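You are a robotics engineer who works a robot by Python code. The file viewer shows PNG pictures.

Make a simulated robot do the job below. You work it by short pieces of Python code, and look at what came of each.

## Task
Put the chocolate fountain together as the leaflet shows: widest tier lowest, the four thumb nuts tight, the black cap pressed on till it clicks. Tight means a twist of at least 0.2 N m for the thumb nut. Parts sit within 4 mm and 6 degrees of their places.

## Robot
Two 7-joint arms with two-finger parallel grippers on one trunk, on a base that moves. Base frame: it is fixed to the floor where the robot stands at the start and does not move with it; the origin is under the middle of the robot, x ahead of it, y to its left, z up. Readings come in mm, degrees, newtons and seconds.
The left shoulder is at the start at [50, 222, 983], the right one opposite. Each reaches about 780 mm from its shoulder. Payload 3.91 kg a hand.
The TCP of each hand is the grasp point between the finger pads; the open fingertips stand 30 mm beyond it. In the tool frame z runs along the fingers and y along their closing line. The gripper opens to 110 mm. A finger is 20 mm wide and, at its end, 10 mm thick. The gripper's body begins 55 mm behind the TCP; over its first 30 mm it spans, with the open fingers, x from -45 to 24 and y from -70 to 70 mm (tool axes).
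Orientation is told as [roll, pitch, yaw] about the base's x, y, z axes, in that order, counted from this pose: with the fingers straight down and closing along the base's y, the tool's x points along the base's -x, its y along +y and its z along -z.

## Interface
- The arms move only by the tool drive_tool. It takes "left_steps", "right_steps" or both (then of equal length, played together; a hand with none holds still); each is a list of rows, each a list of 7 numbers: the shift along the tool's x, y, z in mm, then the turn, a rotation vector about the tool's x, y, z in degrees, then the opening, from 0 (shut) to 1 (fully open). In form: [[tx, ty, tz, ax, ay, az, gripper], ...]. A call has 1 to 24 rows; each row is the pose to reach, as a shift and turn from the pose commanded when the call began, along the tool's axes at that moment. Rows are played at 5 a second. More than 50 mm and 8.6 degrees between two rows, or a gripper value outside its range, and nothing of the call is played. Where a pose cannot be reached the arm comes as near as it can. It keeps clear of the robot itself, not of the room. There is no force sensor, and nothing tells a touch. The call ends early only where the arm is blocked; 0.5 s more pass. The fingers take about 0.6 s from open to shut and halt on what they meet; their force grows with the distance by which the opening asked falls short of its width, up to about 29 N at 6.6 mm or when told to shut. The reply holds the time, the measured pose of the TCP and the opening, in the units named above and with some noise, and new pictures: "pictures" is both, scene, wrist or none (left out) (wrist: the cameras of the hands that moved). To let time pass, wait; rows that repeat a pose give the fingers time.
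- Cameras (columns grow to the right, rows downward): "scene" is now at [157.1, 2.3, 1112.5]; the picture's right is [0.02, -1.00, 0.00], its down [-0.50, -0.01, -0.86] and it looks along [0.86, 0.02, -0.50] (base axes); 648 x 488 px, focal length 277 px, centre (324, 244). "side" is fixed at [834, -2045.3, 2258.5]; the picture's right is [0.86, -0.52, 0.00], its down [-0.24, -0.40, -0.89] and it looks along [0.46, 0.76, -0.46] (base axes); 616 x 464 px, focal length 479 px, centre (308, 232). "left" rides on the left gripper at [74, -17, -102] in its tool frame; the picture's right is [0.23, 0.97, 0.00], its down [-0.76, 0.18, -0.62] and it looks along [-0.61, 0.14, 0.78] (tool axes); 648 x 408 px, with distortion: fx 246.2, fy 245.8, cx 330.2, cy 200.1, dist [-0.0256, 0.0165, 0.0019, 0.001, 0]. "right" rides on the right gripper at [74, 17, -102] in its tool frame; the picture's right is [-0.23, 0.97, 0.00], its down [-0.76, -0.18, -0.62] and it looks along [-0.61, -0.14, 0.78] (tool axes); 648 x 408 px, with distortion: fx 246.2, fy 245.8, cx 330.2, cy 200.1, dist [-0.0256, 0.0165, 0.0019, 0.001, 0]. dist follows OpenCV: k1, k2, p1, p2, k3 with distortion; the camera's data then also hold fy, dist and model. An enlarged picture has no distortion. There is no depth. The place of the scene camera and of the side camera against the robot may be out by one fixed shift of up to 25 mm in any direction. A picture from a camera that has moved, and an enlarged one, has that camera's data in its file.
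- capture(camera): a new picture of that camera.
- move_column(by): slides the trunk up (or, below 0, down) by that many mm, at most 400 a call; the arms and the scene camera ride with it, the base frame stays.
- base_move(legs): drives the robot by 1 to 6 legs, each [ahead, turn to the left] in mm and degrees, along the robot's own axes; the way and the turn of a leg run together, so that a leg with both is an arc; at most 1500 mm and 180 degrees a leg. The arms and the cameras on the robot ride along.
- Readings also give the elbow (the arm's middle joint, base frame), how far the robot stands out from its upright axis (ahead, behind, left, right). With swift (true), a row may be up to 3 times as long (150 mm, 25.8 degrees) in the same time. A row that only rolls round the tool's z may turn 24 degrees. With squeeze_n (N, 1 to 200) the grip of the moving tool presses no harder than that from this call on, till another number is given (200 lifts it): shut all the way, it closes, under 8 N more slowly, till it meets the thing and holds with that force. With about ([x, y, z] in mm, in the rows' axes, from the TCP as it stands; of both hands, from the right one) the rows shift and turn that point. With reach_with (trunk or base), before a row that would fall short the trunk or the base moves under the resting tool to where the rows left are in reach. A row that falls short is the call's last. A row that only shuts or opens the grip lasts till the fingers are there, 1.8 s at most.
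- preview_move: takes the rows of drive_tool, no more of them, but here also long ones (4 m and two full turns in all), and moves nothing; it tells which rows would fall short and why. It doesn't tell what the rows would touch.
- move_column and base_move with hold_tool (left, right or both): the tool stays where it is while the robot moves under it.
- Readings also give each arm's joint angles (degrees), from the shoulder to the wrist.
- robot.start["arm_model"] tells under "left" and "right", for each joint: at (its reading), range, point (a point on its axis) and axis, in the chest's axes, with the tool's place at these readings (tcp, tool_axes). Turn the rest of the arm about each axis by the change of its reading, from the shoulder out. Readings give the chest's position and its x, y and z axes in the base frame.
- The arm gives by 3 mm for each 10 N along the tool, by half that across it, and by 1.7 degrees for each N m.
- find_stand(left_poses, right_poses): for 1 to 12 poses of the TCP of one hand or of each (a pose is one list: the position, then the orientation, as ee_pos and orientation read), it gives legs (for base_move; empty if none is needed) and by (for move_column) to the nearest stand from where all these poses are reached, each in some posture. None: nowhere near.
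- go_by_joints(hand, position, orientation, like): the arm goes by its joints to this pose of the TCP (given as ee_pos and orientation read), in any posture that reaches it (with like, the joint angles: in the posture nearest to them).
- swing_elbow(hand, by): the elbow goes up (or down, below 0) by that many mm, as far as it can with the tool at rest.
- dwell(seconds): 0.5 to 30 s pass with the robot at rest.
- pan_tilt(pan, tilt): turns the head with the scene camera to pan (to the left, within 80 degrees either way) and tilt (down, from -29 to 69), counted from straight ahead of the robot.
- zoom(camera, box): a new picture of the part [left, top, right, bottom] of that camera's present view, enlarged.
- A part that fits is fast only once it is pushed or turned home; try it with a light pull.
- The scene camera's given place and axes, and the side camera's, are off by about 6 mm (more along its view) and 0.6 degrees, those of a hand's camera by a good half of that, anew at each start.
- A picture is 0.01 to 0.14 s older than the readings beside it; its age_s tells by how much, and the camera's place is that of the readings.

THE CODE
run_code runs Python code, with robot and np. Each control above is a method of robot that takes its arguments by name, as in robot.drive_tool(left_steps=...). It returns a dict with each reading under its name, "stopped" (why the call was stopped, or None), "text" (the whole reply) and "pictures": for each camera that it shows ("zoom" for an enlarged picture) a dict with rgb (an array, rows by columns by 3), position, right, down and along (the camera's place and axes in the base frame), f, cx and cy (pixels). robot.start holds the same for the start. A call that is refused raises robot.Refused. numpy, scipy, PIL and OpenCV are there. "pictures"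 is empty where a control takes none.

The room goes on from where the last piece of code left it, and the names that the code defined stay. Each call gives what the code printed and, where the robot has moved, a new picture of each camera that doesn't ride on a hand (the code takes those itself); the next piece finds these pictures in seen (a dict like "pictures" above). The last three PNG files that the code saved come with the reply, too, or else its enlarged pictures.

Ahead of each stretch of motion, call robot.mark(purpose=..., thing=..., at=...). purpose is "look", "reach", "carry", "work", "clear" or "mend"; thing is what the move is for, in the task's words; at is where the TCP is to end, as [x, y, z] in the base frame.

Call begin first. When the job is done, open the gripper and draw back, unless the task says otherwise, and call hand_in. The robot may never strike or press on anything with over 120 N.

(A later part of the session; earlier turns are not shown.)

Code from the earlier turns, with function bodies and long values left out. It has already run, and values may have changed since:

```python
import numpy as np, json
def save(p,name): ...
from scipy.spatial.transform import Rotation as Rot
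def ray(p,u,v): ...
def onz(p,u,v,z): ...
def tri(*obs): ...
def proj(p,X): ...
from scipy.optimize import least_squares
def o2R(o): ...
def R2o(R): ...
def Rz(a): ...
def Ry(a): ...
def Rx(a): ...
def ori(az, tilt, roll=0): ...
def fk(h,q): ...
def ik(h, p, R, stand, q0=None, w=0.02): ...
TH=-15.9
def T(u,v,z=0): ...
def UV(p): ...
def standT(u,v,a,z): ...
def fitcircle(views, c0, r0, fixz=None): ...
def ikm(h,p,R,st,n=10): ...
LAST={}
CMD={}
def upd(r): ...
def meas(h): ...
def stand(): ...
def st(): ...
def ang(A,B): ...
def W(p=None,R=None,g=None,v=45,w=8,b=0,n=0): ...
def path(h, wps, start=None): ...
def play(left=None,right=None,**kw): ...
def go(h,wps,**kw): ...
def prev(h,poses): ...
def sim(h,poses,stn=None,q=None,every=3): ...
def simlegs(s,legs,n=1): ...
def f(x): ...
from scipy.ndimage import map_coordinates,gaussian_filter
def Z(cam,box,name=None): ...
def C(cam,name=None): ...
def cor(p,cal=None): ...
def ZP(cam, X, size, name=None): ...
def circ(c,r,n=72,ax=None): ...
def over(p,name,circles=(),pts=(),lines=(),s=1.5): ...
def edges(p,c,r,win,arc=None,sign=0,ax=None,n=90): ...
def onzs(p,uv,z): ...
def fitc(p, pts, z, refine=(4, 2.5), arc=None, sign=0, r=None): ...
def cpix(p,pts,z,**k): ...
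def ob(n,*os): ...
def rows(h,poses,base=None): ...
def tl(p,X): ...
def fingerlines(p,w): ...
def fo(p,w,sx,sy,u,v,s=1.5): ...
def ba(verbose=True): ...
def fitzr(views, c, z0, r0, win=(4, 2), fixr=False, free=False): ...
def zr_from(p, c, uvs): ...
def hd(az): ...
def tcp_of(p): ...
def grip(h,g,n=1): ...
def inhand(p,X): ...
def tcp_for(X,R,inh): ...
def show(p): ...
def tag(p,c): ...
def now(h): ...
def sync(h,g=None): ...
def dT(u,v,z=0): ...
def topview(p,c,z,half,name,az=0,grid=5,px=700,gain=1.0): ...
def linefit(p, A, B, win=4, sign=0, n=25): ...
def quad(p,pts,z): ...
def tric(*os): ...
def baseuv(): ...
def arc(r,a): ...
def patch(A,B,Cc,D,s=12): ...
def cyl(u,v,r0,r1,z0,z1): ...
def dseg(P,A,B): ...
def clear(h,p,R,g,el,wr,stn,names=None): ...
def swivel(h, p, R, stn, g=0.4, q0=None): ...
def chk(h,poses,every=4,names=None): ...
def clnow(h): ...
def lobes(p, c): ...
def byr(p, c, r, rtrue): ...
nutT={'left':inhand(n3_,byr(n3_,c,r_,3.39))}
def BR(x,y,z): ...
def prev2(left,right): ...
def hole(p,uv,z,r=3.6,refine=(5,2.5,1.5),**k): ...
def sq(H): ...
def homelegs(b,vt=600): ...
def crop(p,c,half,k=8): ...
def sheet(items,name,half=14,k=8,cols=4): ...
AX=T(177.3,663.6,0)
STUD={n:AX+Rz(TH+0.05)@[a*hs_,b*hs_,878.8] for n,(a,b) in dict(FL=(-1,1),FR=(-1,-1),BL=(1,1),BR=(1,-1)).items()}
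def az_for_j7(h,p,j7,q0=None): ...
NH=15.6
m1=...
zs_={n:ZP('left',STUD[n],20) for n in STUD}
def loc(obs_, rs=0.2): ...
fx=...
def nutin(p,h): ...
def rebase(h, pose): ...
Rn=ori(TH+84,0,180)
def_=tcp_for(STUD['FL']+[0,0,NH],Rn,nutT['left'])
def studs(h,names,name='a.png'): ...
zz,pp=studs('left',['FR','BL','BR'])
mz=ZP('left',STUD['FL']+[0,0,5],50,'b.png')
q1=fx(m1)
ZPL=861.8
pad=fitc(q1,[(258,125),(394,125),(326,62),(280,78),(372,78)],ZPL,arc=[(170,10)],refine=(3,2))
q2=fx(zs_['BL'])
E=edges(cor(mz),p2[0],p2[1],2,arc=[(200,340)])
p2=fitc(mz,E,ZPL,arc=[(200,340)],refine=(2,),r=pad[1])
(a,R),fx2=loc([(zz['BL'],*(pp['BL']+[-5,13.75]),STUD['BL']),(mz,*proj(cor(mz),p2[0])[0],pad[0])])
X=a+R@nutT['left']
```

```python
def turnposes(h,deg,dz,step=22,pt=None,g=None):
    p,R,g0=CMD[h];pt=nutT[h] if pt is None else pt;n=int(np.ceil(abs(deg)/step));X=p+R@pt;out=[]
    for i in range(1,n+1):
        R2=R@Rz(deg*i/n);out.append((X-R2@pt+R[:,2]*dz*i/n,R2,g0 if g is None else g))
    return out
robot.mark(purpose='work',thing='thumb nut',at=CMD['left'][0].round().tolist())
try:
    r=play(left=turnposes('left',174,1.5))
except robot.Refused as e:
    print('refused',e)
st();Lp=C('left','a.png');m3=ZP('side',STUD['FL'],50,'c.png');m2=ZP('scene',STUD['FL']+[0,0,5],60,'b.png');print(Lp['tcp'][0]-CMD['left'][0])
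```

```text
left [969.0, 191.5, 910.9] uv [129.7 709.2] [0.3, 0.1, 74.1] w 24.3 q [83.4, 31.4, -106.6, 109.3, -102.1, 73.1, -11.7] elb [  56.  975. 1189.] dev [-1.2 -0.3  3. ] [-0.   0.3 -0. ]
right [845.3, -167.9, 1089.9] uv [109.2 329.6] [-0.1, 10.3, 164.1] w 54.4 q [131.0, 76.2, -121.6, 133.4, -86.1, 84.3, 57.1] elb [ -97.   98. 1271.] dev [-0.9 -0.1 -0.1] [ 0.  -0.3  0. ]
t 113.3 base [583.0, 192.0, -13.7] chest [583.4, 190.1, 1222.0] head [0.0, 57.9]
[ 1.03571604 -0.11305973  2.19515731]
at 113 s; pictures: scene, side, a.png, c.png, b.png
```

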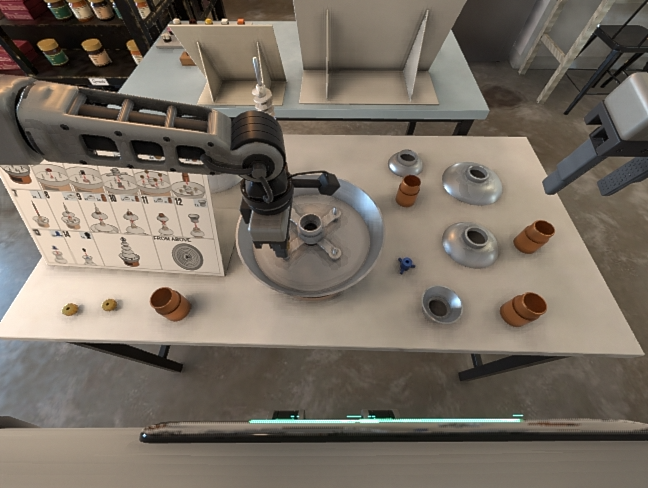

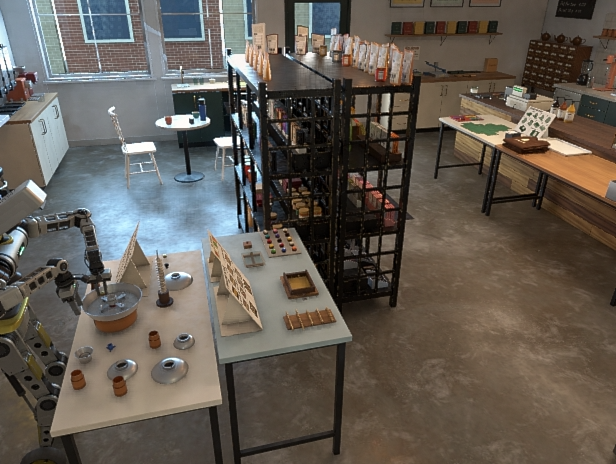

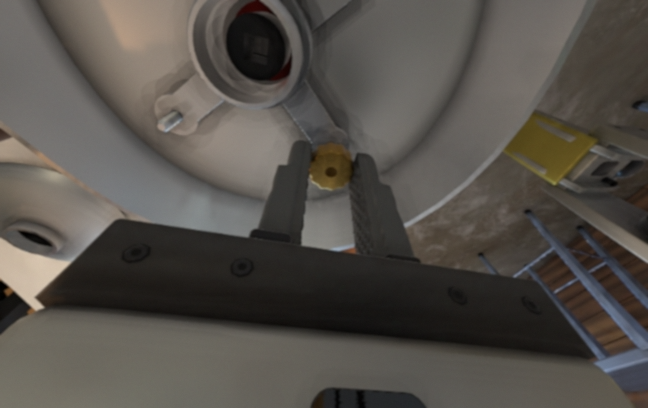

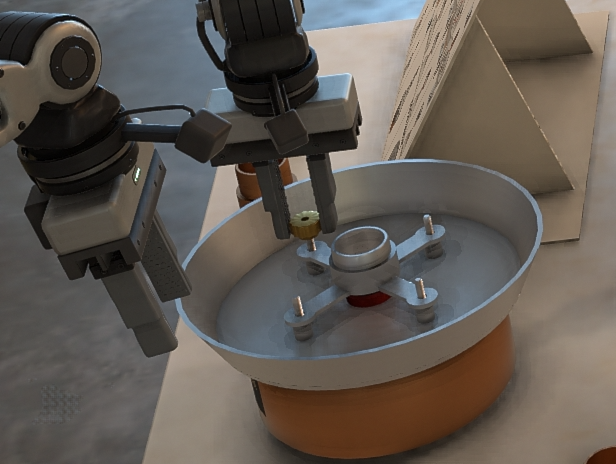

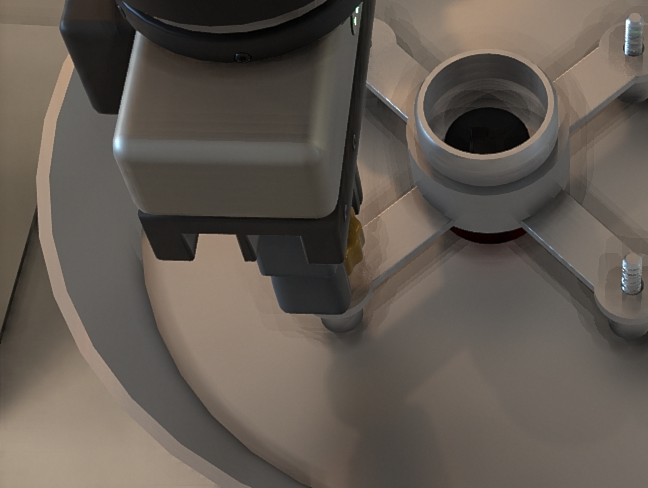

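```python
zz,pp=studs('left',['BL']);hb=ZP('left',[*AX[:2],893],70,'b.png');mz=ZP('left',STUD['FL']+[0,0,10],40,'c.png');nutin(mz,'left')
c,r_,e=fitc(hb,proj(cor(hb),circ([*AX[:2],893.3],19.45,10)),893.3,refine=(10,5,2));print(UV(c),r_,e);over(hb,'b.png',circles=[(c,r_)])
```

```text
nut in hand [-0.43  0.22 20.08] r 3.389 0.009
[176.8 663.6 893.3] 19.693045644618753 0.12839430766187832
at 113 s; pictures: a.png, c.png, b.png
```

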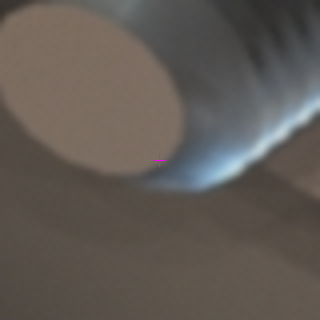

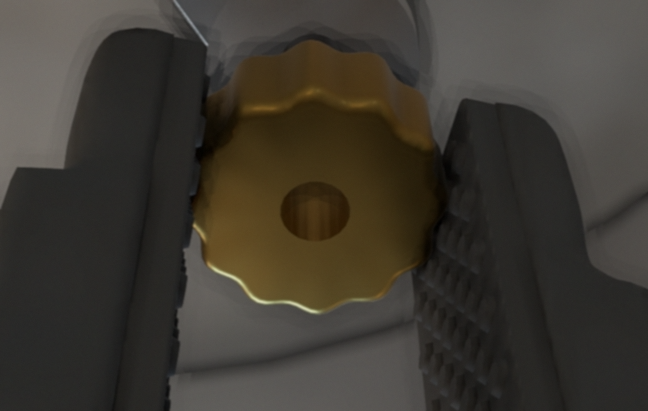

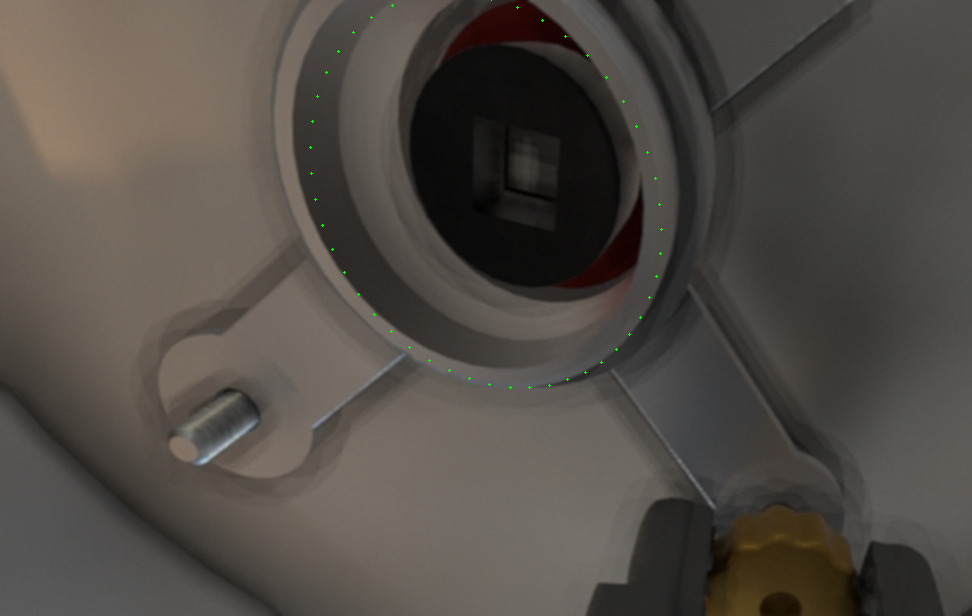

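```python
c,r_,e=fitc(hb,np.array([(293,130),(642,250),(505,368),(360,290),(600,75),(315,30),(600,340)])/1.5,893.3,refine=(3,2));print(UV(c),r_,e)
(a,R),fx2=loc([(zz['BL'],*(pp['BL']+[-17,-17.75]),STUD['BL']),(hb,*proj(cor(hb),c)[0],np.array([*(AX+dT(.1,-.3))[:2],893.3]))])
X=a+R@nutT['left'];print('nut top',UV(X),'stud - nut',(Rz(TH).T@(STUD['FL']-X)).round(2),'tcp-cmd',(Rz(TH).T@(a-CMD['left'][0])).round(2))
def onaxis(p,u,v,c):
    o,d=ray(cor(p),u,v);t=((np.array(c[:2])-o[:2])@d[:2])/(d[:2]@d[:2]);X=o+t*d;return round(X[2],2),round(float(np.linalg.norm(X[:2]-c[:2])),2)
print(onaxis(m3,305,214,STUD['FL']),onaxis(m3,305.5,217,STUD['FL']))
sheet([(m3,305.5,217)],'a.png',half=40,k=8,cols=1)
```

```text
[178.8 661.9 893.3] 19.369298081853046 0.02661584457154831
  loc shift [-1.35  1.44  0.23] rot [-0.01 -0.02 -0.08] res [-0.02 -0.01  0.02  0.02]
nut top [130.2 711.8 890.3] stud - nut [  0.4   -1.58 -11.53] tcp-cmd [-0.32  1.61  2.42]
(np.float64(896.68), 0.87) (np.float64(893.73), 0.73)
at 113 s; pictures: a.png
```

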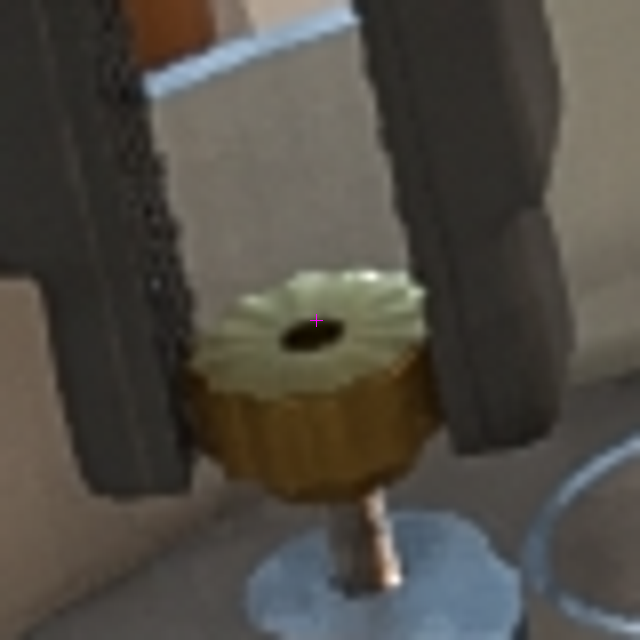

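```python
def nutz(n,z0,name=None,cam='side'):
    p=ZP(cam,STUD[n],50);pc=cor(p);best=None;im=gaussian_filter(p['rgb'].astype(float).sum(2),.8)
    for z in np.arange(z0-8,z0+5,.25):
        u,v=proj(pc,[*STUD[n][:2],z])[0];val=map_coordinates(im,[[v-.5],[u-.5]],order=1)[0]
        if best is None or val<best[0]: best=(val,u,v)
    _,u,v=best;k=6 if cam=='side' else 16
    for _ in range(3):
        i0,j0=int(v)-k+2,int(u)-k;sub=im[i0:int(v)+k-1,j0:int(u)+k+1];th=sub.min()+0.4*(np.median(sub)-sub.min());w=np.clip(th-sub,0,None);J,I=np.meshgrid(np.arange(sub.shape[1]),np.arange(sub.shape[0]))
        u,v=j0+(w*J).sum()/w.sum()+.5,i0+(w*I).sum()/w.sum()+.5
    if name: sheet([(p,u,v)],name,half=40,k=8,cols=1)
    z=onaxis(p,u,v,STUD[n]);print('  nut',n,'top z',z,'px',round(u,2),round(v,2));return z[0]
nutz('FL',892)
r=play(left=turnposes('left',150,1.5));st();nutz('FL',891,'a.png');Lp=C('left','b.png');print(Lp['tcp'][0]-CMD['left'][0])
```

```text
nut FL top z (np.float64(891.98), 0.03) px 304.94 218.99
left [970.0, 191.7, 908.4] uv [130.6 709.6] [-0.4, -0.6, -76.0] w 24.3 q [91.2, 29.3, -115.7, 109.8, -97.8, 65.5, -160.4] elb [  66.  967. 1218.] dev [ 0.1 -1.   2. ] [-0.7  0.2 -0.1]
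right [845.3, -168.2, 1089.6] uv [109.3 329.3] [-0.1, 10.2, 164.1] w 54.4 q [133.7, 75.8, -124.1, 133.3, -85.4, 83.9, 56.9] elb [-100.   98. 1272.] dev [-0.9 -0.4 -0.4] [ 0.  -0.2  0. ]
t 115.2 base [583.0, 191.9, -13.7] chest [584.3, 189.1, 1221.2] head [0.0, 57.9]
  nut FL top z (np.float64(890.76), 0.06) px 305.34 220.18
[-0.26297156  0.0446565   4.2529063 ]
at 115 s; pictures: scene, side, a.png, b.png
```

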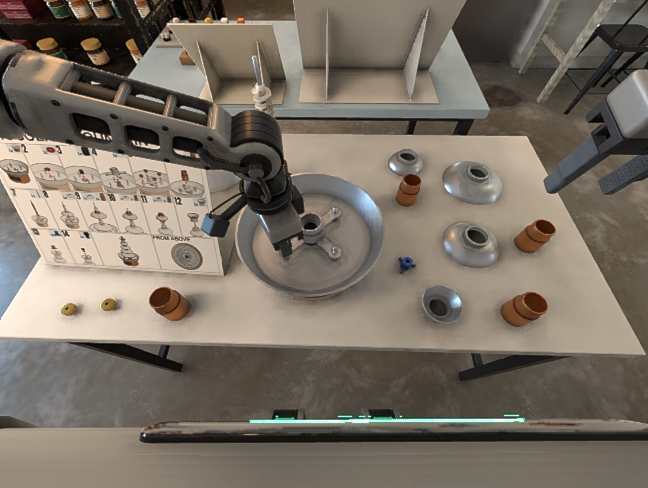

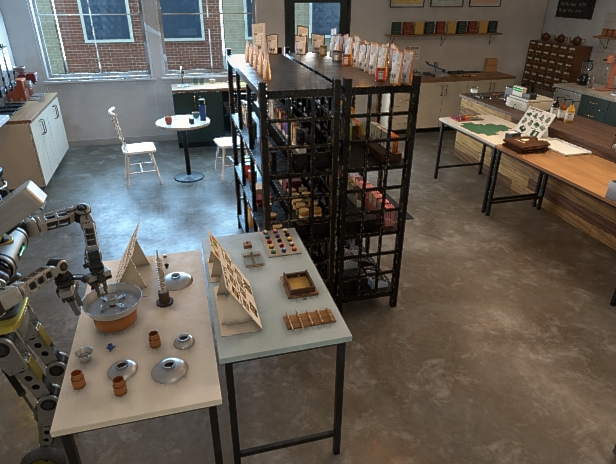

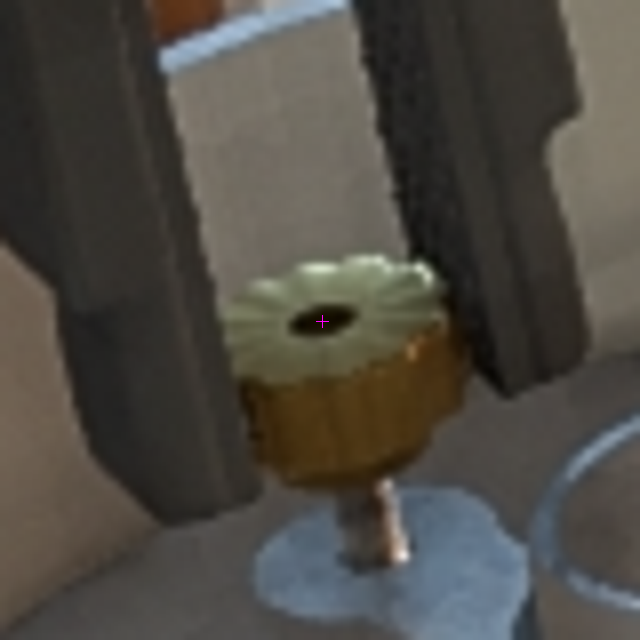

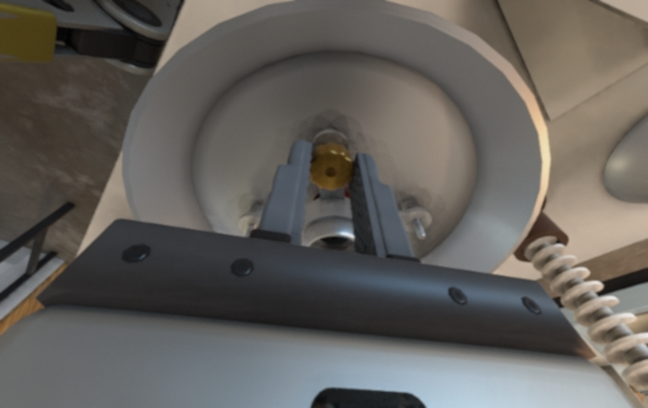

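```python
PITCH=3.0
def phase(h,name=None):
    p=C(h);a_,R_=p['tcp'];X=a_+R_@nutT[h];p=ZP(h,X,36);c,r_,e=hole(p,proj(cor(p),X)[0],X[2],r=3.39,refine=(14,7,3,2));v=inhand(p,byr(p,c,r_,3.39))
    pc=cor(p);A=np.arange(180-46,180+47,1.5);rr=np.arange(10.5,14.5,.04);im=gaussian_filter(p['rgb'].astype(float),(1,1,0));im=im[...,2]/(im[...,0]+5);out=[]
    for t in A:
        uv=proj(pc,c-[0,0,.7]+rr[:,None]*(R_@[np.cos(np.radians(t)),np.sin(np.radians(t)),0]));out.append(rr[np.argmax(np.gradient(map_coordinates(im,[uv[:,1]-.5,uv[:,0]-.5],order=1)))])
    out=np.array(out);M=np.c_[np.cos(12*np.radians(A)),np.sin(12*np.radians(A)),np.ones(len(A)),np.sin(np.radians(A))];w=np.linalg.lstsq(M,out,rcond=None)[0];ph=np.degrees(np.arctan2(w[1],w[0]))/12%30
    if name: save(p,name)
    print('  in hand',v.round(2),'lobe phase',round(ph,1),'amp',round(np.hypot(*w[:2]),2),'w',LAST[h+'_width']);return ph,v
def rewind(h,deg=330,dz=0):
    p,R,g=CMD[h];CMDo=[(p+[0,0,dz],R,0.31)];old=CMD[h];CMD[h]=list(CMDo[0]);ps=turnposes(h,-deg,0,step=23.7);CMD[h]=old
    return play(**{h:CMDo+ps+[(ps[-1][0],ps[-1][1],0.31),(ps[-1][0],ps[-1][1],0)]})
def turn(h,deg,**k): return play(**{h:turnposes(h,deg,PITCH*deg/360,step=23.7)},**k)
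def brief(h):
    a_,R_=now(h);print(' ',h,'q',LAST[h+'_joint angles'],'dev',(a_-CMD[h][0]).round(1),(meas(h)[0]-CMD[h][0]).round(1),'twist',np.degrees(Rot.from_matrix(R_@CMD[h][1].T).as_rotvec()).round(2),np.degrees(Rot.from_matrix(meas(h)[1]@CMD[h][1].T).as_rotvec()).round(1),'chest',LAST['chest position'],'t',LAST['time'])
phase('left')
r=rewind('left',330,2.5);brief('left');phase('left','a.png');nutz('FL',891)
if not r['stopped']:
    r=turn('left',330);brief('left');phase('left','b.png');nutz('FL',888,'c.png')
```

```text
in hand [ 0.35  0.04 18.82] lobe phase 15.3 amp 0.47 w 24.3
  left q [72.0, 33.5, -93.1, 109.7, -108.6, 82.8, 165.4] dev [0.6 0.6 3.2] [ 1.  -0.8  2.6] twist [-0.22  0.06 -0.22] [-0.3  0.2 -0.2] chest [584.0, 189.3, 1225.0] t 119.1
Traceback (most recent call last):
  File "code79", line 4, in phase
    p=C(h);a_,R_=p['tcp'];X=a_+R_@nutT[h];p=ZP(h,X,36);c,r_,e=hole(p,proj(cor(p),X)[0],X[2],r=3.39,refine=(14,7,3,2));v=inhand(p,byr(p,c,r_,3.39))
                                                              ~~~~^^^^^^^^^^^^^^^^^^^^^^^^^^^^^^^^^^^^^^^^^^^^^^^^^^^
  File "code62", line 3, in hole
    pc=cor(p);c=onz(pc,*uv,z);return fitc(p,proj(pc,circ(c,r,8)),z,refine=refine,**k)
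                                     ~~~~^^^^^^^^^^^^^^^^^^^^^^^^^^^^^^^^^^^^^^^^^^^^
  File "code19", line 69, in fitc
    X=onzs(p,uv,z)
  File "code19", line 63, in onzs
    uv=np.array(uv,float);d=np.array(p['along'])+((uv[:,0]-p['cx'])/p['f'])[:,None]*p['right']+((uv[:,1]-p['cy'])/p['f'])[:,None]*p['down']
                                                   ~~^^^^^
IndexError: too many indices for array: array is 1-dimensional, but 2 were indexed
at 119 s; pictures: scene, side, 302_zoom.png, 307_zoom.png
```

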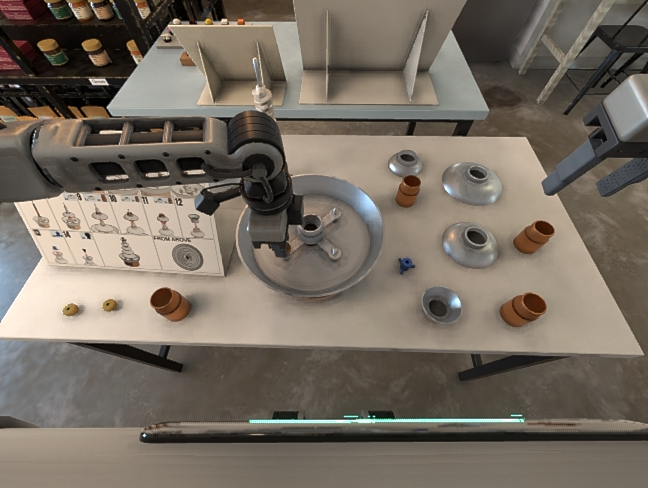

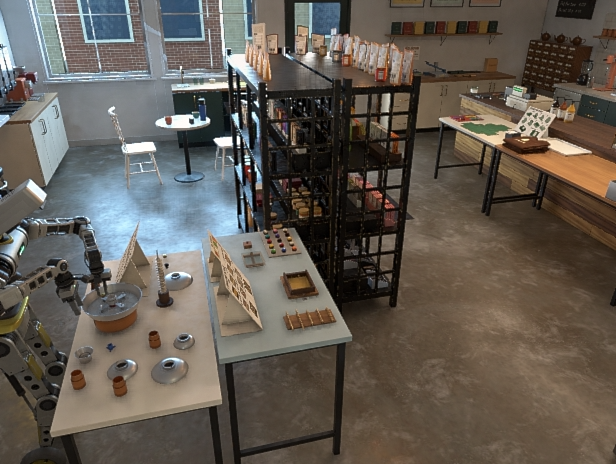

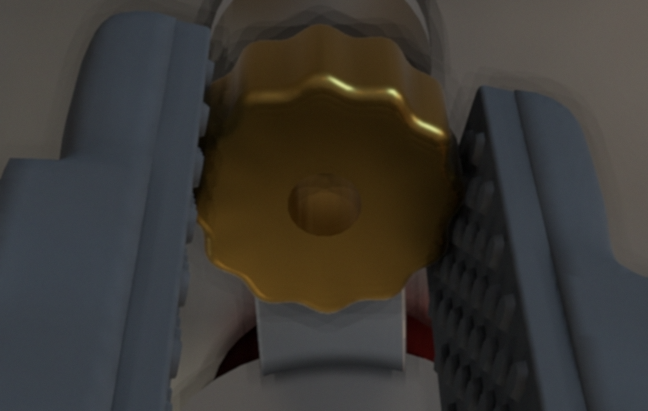

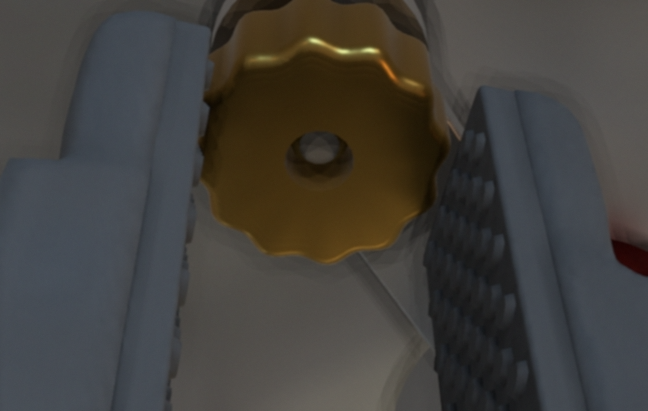

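```python
nutz('FL',885,'a.png');m3=ZP('side',STUD['FL'],50,'b.png');mz=ZP('left',STUD['FL'],45,'c.png');print(LAST['left_width'],UV(mz['tcp'][0]),UV(CMD['left'][0]))
```

```text
nut FL top z (np.float64(882.04), 0.13) px 307.12 228.95
24.3 [130.8 711.4 912.2] [130.4 710.7 908.9]
at 119 s; pictures: a.png, b.png, c.png
```

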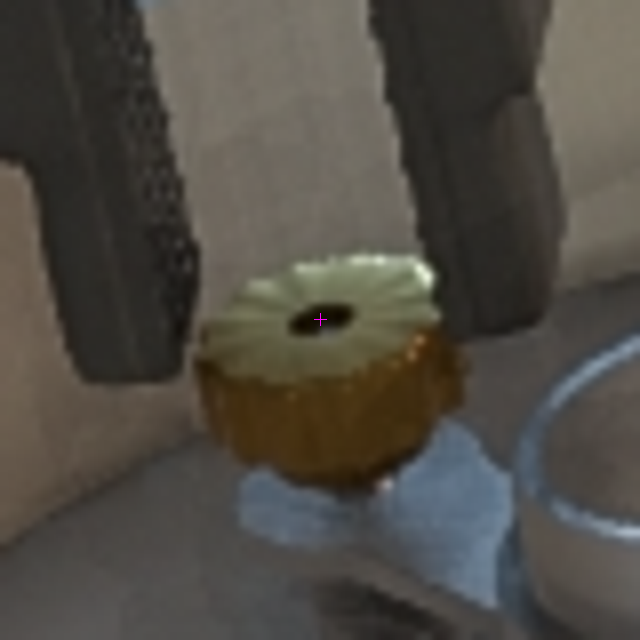

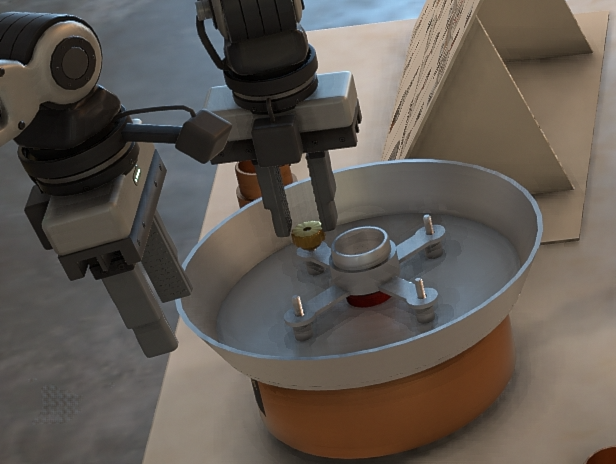

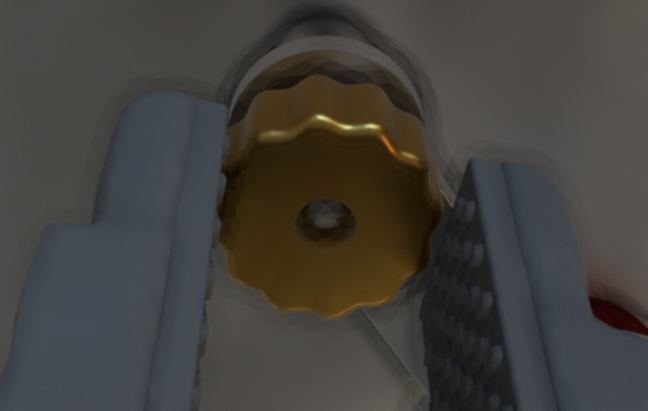

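```python
c,r_,e=fitc(mz,[(295,220),(356,222),(325,198),(325,245),(303,205),(348,205)],882,refine=(3,2),arc=[(180,360)]);v=inhand(mz,byr(mz,c,r_,3.39));print(UV(c),r_,e,v,inhand(mz,c))
p,R,g=CMD['left'];d=R@[-0.0,0,9.5]
robot.mark(purpose='work',thing='thumb nut',at=(p+d).round().tolist())
r=play(left=[(p,R,0.3),(p+d/2,R,0.3),(p+d,R,0.3),(p+d,R,0.3),(p+d,R,0)]);brief('left');nutz('FL',882,'a.png');mz=ZP('left',STUD['FL'],45,'c.png')
```

```text
[130.8 709.7 882. ] 3.2853038678050464 0.013892750789048502 [-3.93149322  0.61371366 34.2339974 ] [-1.6482294   0.06985459 30.20257786]
  left q [71.0, 33.3, -93.6, 108.8, -109.6, 81.9, 165.4] dev [0.3 1.4 1.8] [ 1.3 -0.1  3.2] twist [-0.19  0.12  0.13] [-0.3  0.1  0.3] chest [584.1, 189.3, 1225.0] t 120.8
  nut FL top z (np.float64(882.05), 0.14) px 307.1 228.95
at 121 s; pictures: scene, side, a.png, c.png
```

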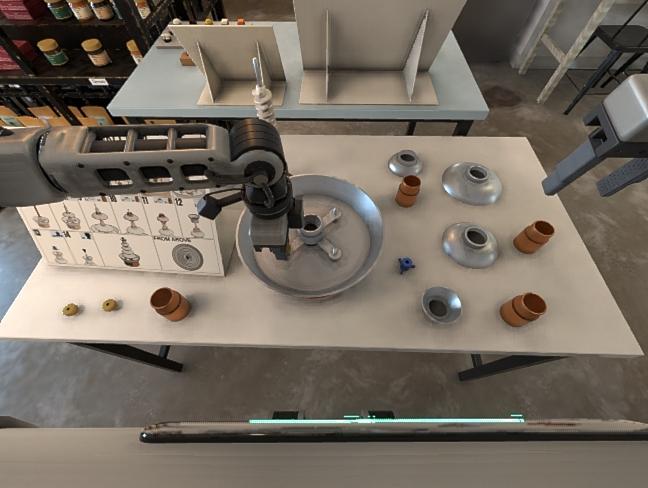

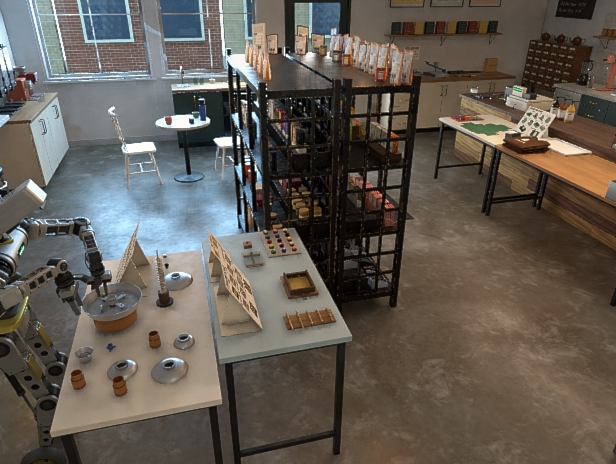

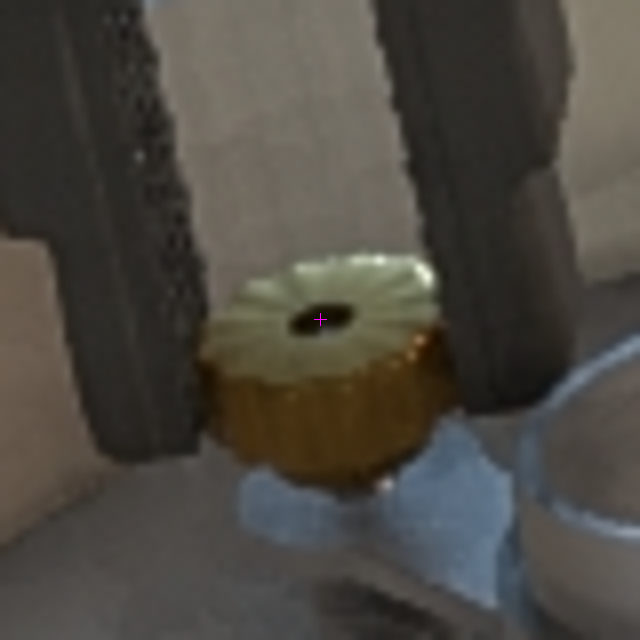

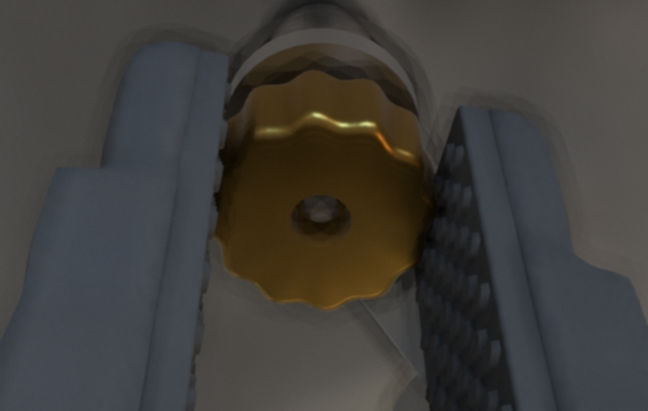

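```python
def findc(p,c,r,span=3.,step=.15,arc=None):
    # best place for a horizontal circle of radius r near c, by edge strength
    pc=cor(p);im=gaussian_filter(p['rgb'].astype(float),(1,1,0));t=np.radians(np.arange(0,360,6.));e=np.c_[np.cos(t),np.sin(t),0*t];best=None
    d=1.3*((np.array(c)-pc['position'])@pc['along'])/pc['f']*1.5
    G=np.arange(-span,span+.01,step);O=np.array([[a,b,0] for a in G for b in G])
    def samp(rr):
        uv=proj(pc,(np.array(c)+O[:,None]+rr*e).reshape(-1,3));return np.stack([map_coordinates(im[...,k],[uv[:,1]-.5,uv[:,0]-.5],order=1,mode='nearest') for k in range(3)],1).reshape(len(O),len(t),3)
    s=np.sqrt(np.minimum(np.linalg.norm(samp(r+d)-samp(r-d),axis=2),12)).mean(1);return np.array(c)+O[np.argmax(s)]
def phase(h,name=None):
    a_,R_=now(h);X=a_+R_@nutT[h];p=ZP(h,X,36);c=findc(p,X,3.39);v=inhand(p,c)
    pc=cor(p);A=np.arange(180-46,180+47,1.5);rr=np.arange(10.5,14.5,.04);im=gaussian_filter(p['rgb'].astype(float),(1,1,0));im=im[...,2]/(im[...,0]+5);out=[]
    for t in A:
        uv=proj(pc,c-[0,0,.7]+rr[:,None]*(R_@[np.cos(np.radians(t)),np.sin(np.radians(t)),0]));out.append(rr[np.argmax(np.gradient(map_coordinates(im,[uv[:,1]-.5,uv[:,0]-.5],order=1)))])
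    out=np.array(out);M=np.c_[np.cos(12*np.radians(A)),np.sin(12*np.radians(A)),np.ones(len(A)),np.sin(np.radians(A))];w=np.linalg.lstsq(M,out,rcond=None)[0];ph=np.degrees(np.arctan2(w[1],w[0]))/12%30
    if name: over(p,name,circles=[(c,3.39)],s=1)
    print('  in hand',v.round(2),'lobe phase',round(ph,1),'amp',round(np.hypot(*w[:2]),2),'r',round(w[2],2),'w',LAST[h+'_width']);return ph,v
phase('left','a.png')
r=turn('left',180);brief('left');phase('left','b.png');nutz('FL',882,'c.png')
```

```text
in hand [-2.39 -0.03 20.06] lobe phase 13.2 amp 0.46 r 12.12 w 24.3
  left q [83.8, 30.9, -108.6, 108.8, -102.4, 70.5, -11.3] dev [ 0.5 -2.4  4.4] [-0.3 -4.   3.3] twist [-0.71  0.26  0.01] [-0.7  0.3  0.1] chest [584.2, 189.3, 1222.2] t 122.9
  in hand [-2.2   0.07 20.03] lobe phase 13.1 amp 0.56 r 11.97 w 24.2
  nut FL top z (np.float64(881.67), 0.24) px 307.06 229.36
at 123 s; pictures: scene, side, a.png, b.png, c.png
```

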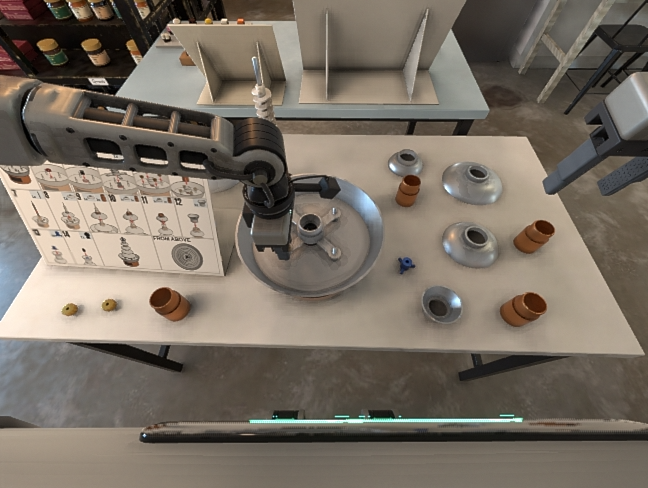

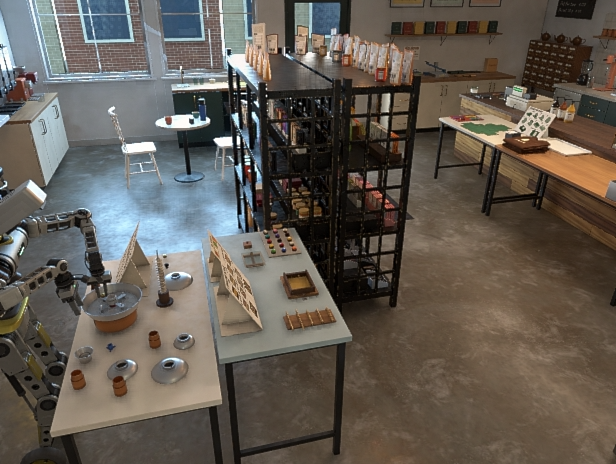

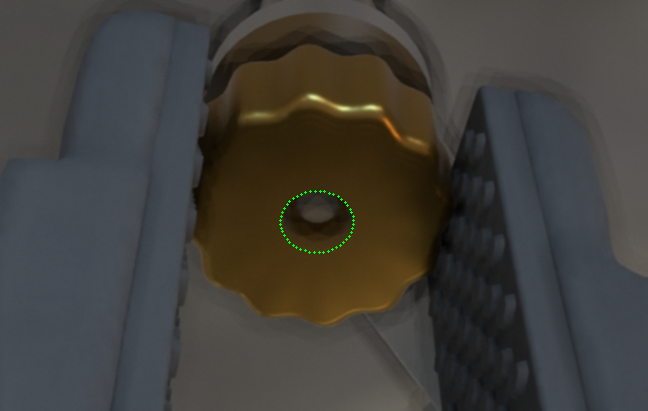

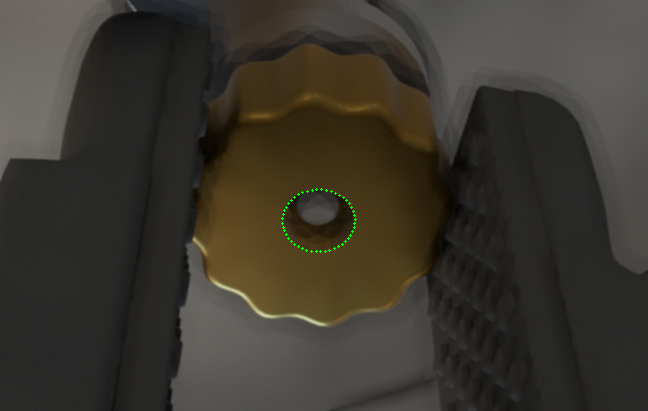

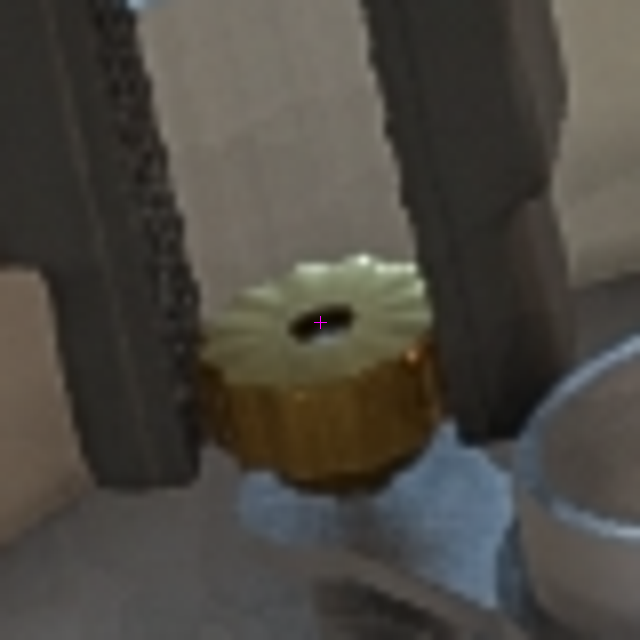

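```python
nutT['left']=np.array([-2.3,0,20.05]);PITCH=1.0
p,R,g=CMD['left'];old=CMD['left'];CMD['left']=[p+R@[3.6,.3,-.8],R,g];ps=[tuple(CMD['left'])]+turnposes('left',150,0.4,step=23.7);CMD['left']=old
r=play(left=ps);brief('left');phase('left','b.png');nutz('FL',882,'c.png');m2=ZP('scene',STUD['FL'],30,'a.png')
```

```text
left q [90.8, 28.2, -117.7, 108.8, -98.7, 64.0, -159.7] dev [-0.   0.7  1.5] [ 1.5 -0.1  2. ] twist [ 0.05 -0.01 -0.03] [ 0.1  0.  -0.1] chest [583.4, 188.6, 1225.2] t 124.8
  in hand [-2.19  0.18 20.05] lobe phase 13.3 amp 0.46 r 12.31 w 24.2
  nut FL top z (np.float64(881.38), 0.05) px 307.37 229.59
at 125 s; pictures: scene, side, b.png, c.png, a.png
```

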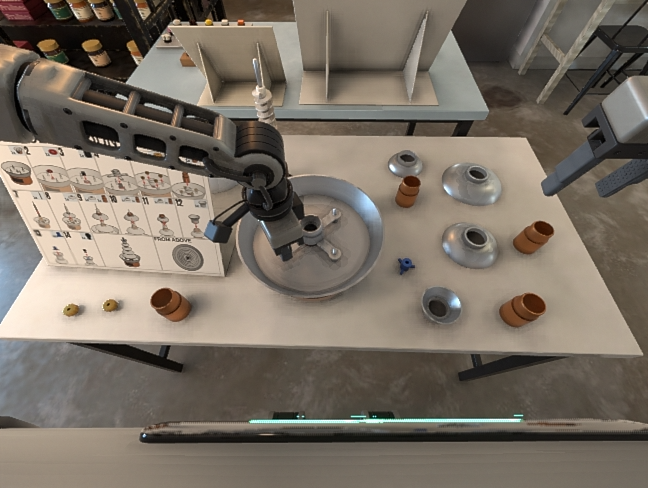

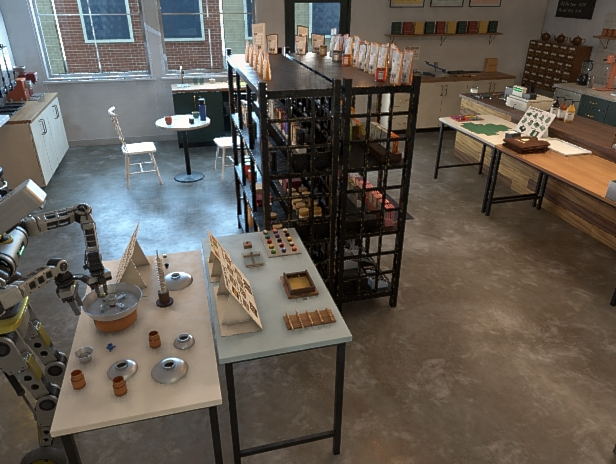

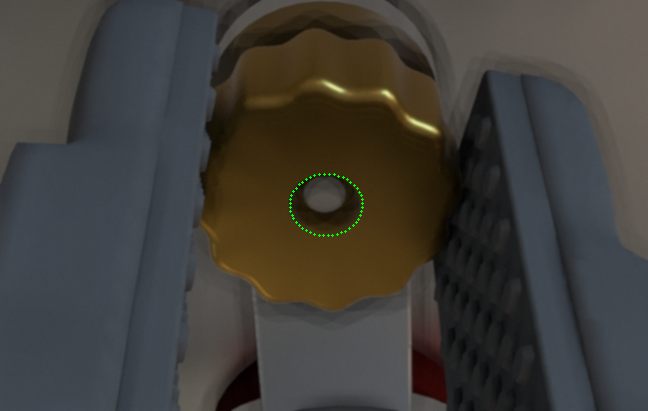

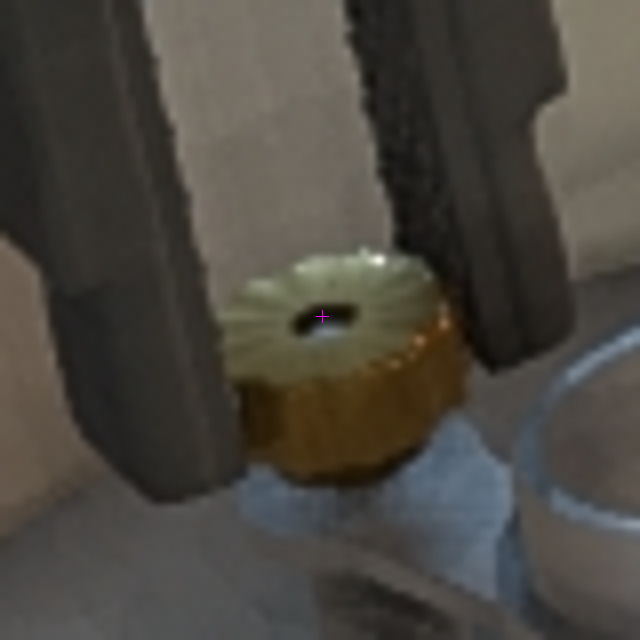

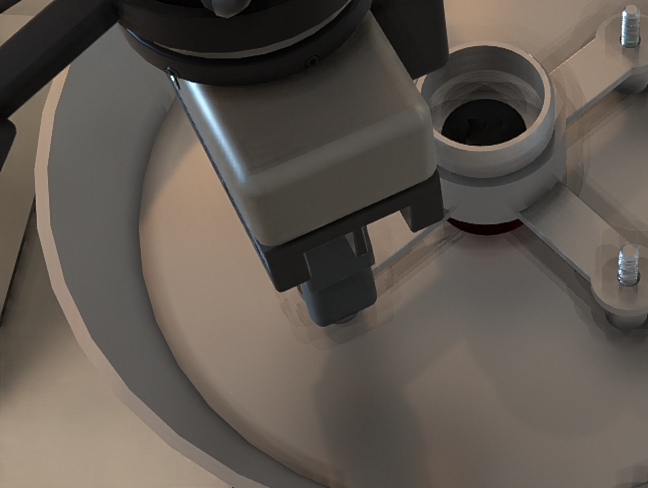

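```python
def phase(h,name=None,setT=False):
    a_,R_=now(h);X=a_+R_@nutT[h];p=ZP(h,X,36);c=findc(p,X,3.39);v=inhand(p,c)
    pc=cor(p);A=np.arange(180-46,180+47,1.5);rr=np.arange(10.5,14.5,.04);im=gaussian_filter(p['rgb'].astype(float),(1,1,0));im=im[...,2]/(im[...,0]+5);out=[]
    for t in A:
        uv=proj(pc,c-[0,0,.7]+rr[:,None]*(R_@[np.cos(np.radians(t)),np.sin(np.radians(t)),0]));out.append(rr[np.argmax(np.gradient(map_coordinates(im,[uv[:,1]-.5,uv[:,0]-.5],order=1)))])
    out=np.array(out);M=np.c_[np.cos(12*np.radians(A)),np.sin(12*np.radians(A)),np.ones(len(A)),np.sin(np.radians(A))];w=np.linalg.lstsq(M,out,rcond=None)[0];ph=np.degrees(np.arctan2(w[1],w[0]))/12%30
    g=gaussian_filter(p['rgb'].astype(float),(1,1,0))[...,2];best=[]
    for dz in np.arange(-4,3,.05):
        s=[map_coordinates(g,(proj(pc,circ(c+[0,0,dz],r_,40))-.5)[:,::-1].T,order=1) for r_ in(1.85,2.3)];best.append((np.sqrt(abs(s[0]-s[1])).mean(),dz))
    dz=max(best)[1]
    if name: over(p,name,circles=[(c,3.39),(c+[0,0,dz],2.07)],s=1)
    print('  in hand',v.round(2),'lobe phase',round(ph,1),'amp',round(np.hypot(*w[:2]),2),'r',round(w[2],2),'w',LAST[h+'_width'],'tip over top',round(dz,2))
    if setT: nutT[h]=np.array([v[0],0,nutT[h][2]])
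    return ph,v,dz
phase('left');PITCH=1.3
r=rewind('left',330,0);brief('left');phase('left','a.png',True)
if not r['stopped']:
    r=turn('left',330);brief('left');phase('left','b.png');nutz('FL',880,'c.png')
```

```text
in hand [-2.15  0.04 20.05] lobe phase 12.7 amp 0.46 r 12.34 w 24.2 tip over top -1.85
  left q [70.6, 33.4, -93.2, 109.0, -110.0, 82.3, 165.5] dev [1.3 0.6 2. ] [-0.3 -0.7  1.3] twist [-0.25 -0.04  0.25] [-0.2  0.1  0.3] chest [584.2, 189.0, 1222.1] t 129.3
  in hand [-3.02  0.2  20.05] lobe phase 13.1 amp 0.47 r 12.52 w 24.6 tip over top -1.7
  left q [91.3, 28.3, -117.9, 109.3, -98.6, 63.9, -159.5] dev [1.9 0.3 1. ] [0.5 1.1 2.4] twist [-0.13 -0.14 -0.1 ] [ 0.  -0.1 -0.1] chest [584.3, 189.2, 1222.4] t 132.6
  in hand [-3.64  0.   20.05] lobe phase 7.7 amp 0.45 r 12.36 w 24.2 tip over top -1.05
  nut FL top z (np.float64(880.91), 0.27) px 307.2 230.12
at 133 s; pictures: scene, side, a.png, b.png, c.png
```

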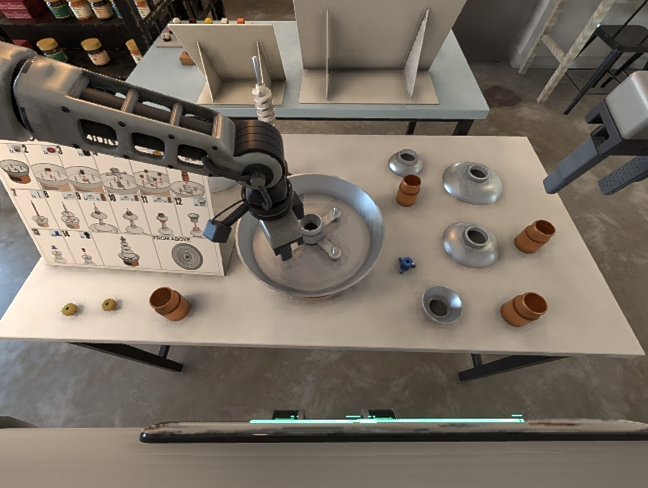

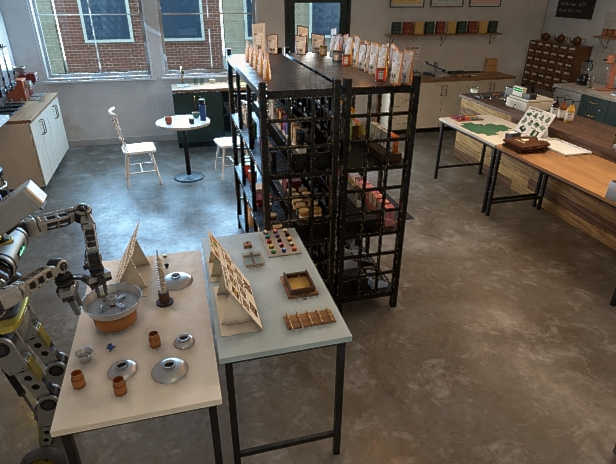

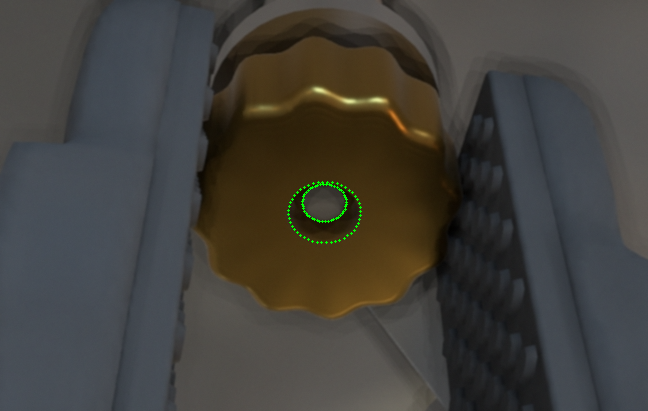

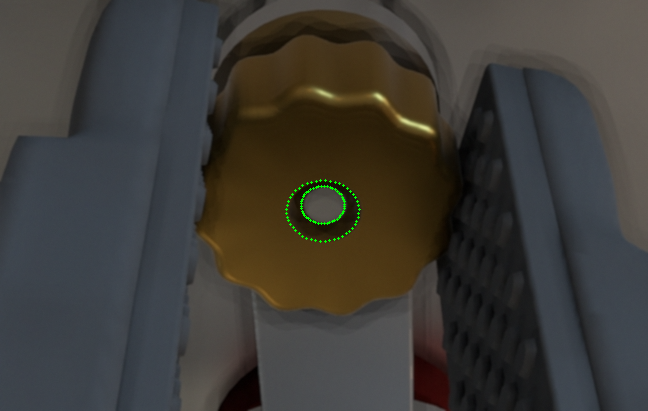

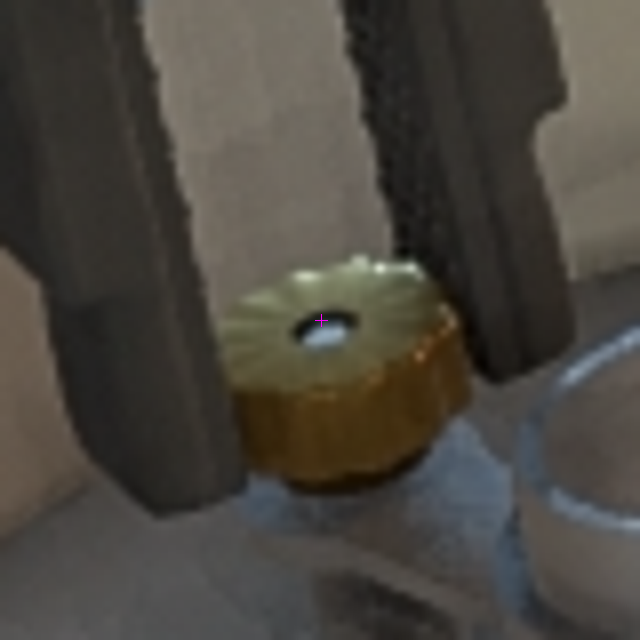

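```python
def rewind(h,deg=330,dz=0):
    p,R,g=CMD[h];n=int(np.ceil(deg/23.7));off=np.array([nutT[h][0],nutT[h][1],0]);X=p+R@off+[0,0,dz];ps=[(p+[0,0,dz],R,0.31)]
    for i in range(1,n+1):
        R2=R@Rz(-deg*i/n);ps.append((X-R2@off*max(0,1-i/4),R2,0.31))
    nutT[h]=np.array([0,0,nutT[h][2]])
    return play(**{h:ps+[(ps[-1][0],ps[-1][1],0.31),(ps[-1][0],ps[-1][1],0)]})
PITCH=1.0;nutT['left']=np.array([-3.3,0,20.05])
r=rewind('left',324,0);brief('left');phase('left','a.png',True)
if not r['stopped']:
    r=turn('left',160);brief('left');phase('left','b.png');m3=ZP('side',STUD['FL'],50);sheet([(m3,*proj(cor(m3),STUD['FL']-[0,0,5])[0])],'c.png',half=40,k=8,cols=1)
```

```text
left q [70.9, 32.8, -94.2, 108.3, -109.8, 81.2, 159.3] dev [0.5 1.7 1.6] [-0.3  0.3  1.1] twist [-0.3   0.18 -0.02] [-0.4  0.1 -0.1] chest [583.9, 189.9, 1224.7] t 137.1
  in hand [-0.08  0.2  20.05] lobe phase 2.5 amp 0.47 r 12.5 w 24.2 tip over top -0.85
  left q [81.9, 30.8, -107.5, 108.4, -104.1, 72.0, 2.4] dev [1.1 1.2 1.6] [-0.2  1.   1.1] twist [ 0.   -0.07 -0.44] [ 0.1 -0.  -0.3] chest [583.9, 190.1, 1224.9] t 139.0
  in hand [-0.21  0.46 20.05] lobe phase 3.5 amp 0.45 r 12.19 w 24.2 tip over top -0.8
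at 139 s; pictures: scene, side, a.png, b.png, c.png
```

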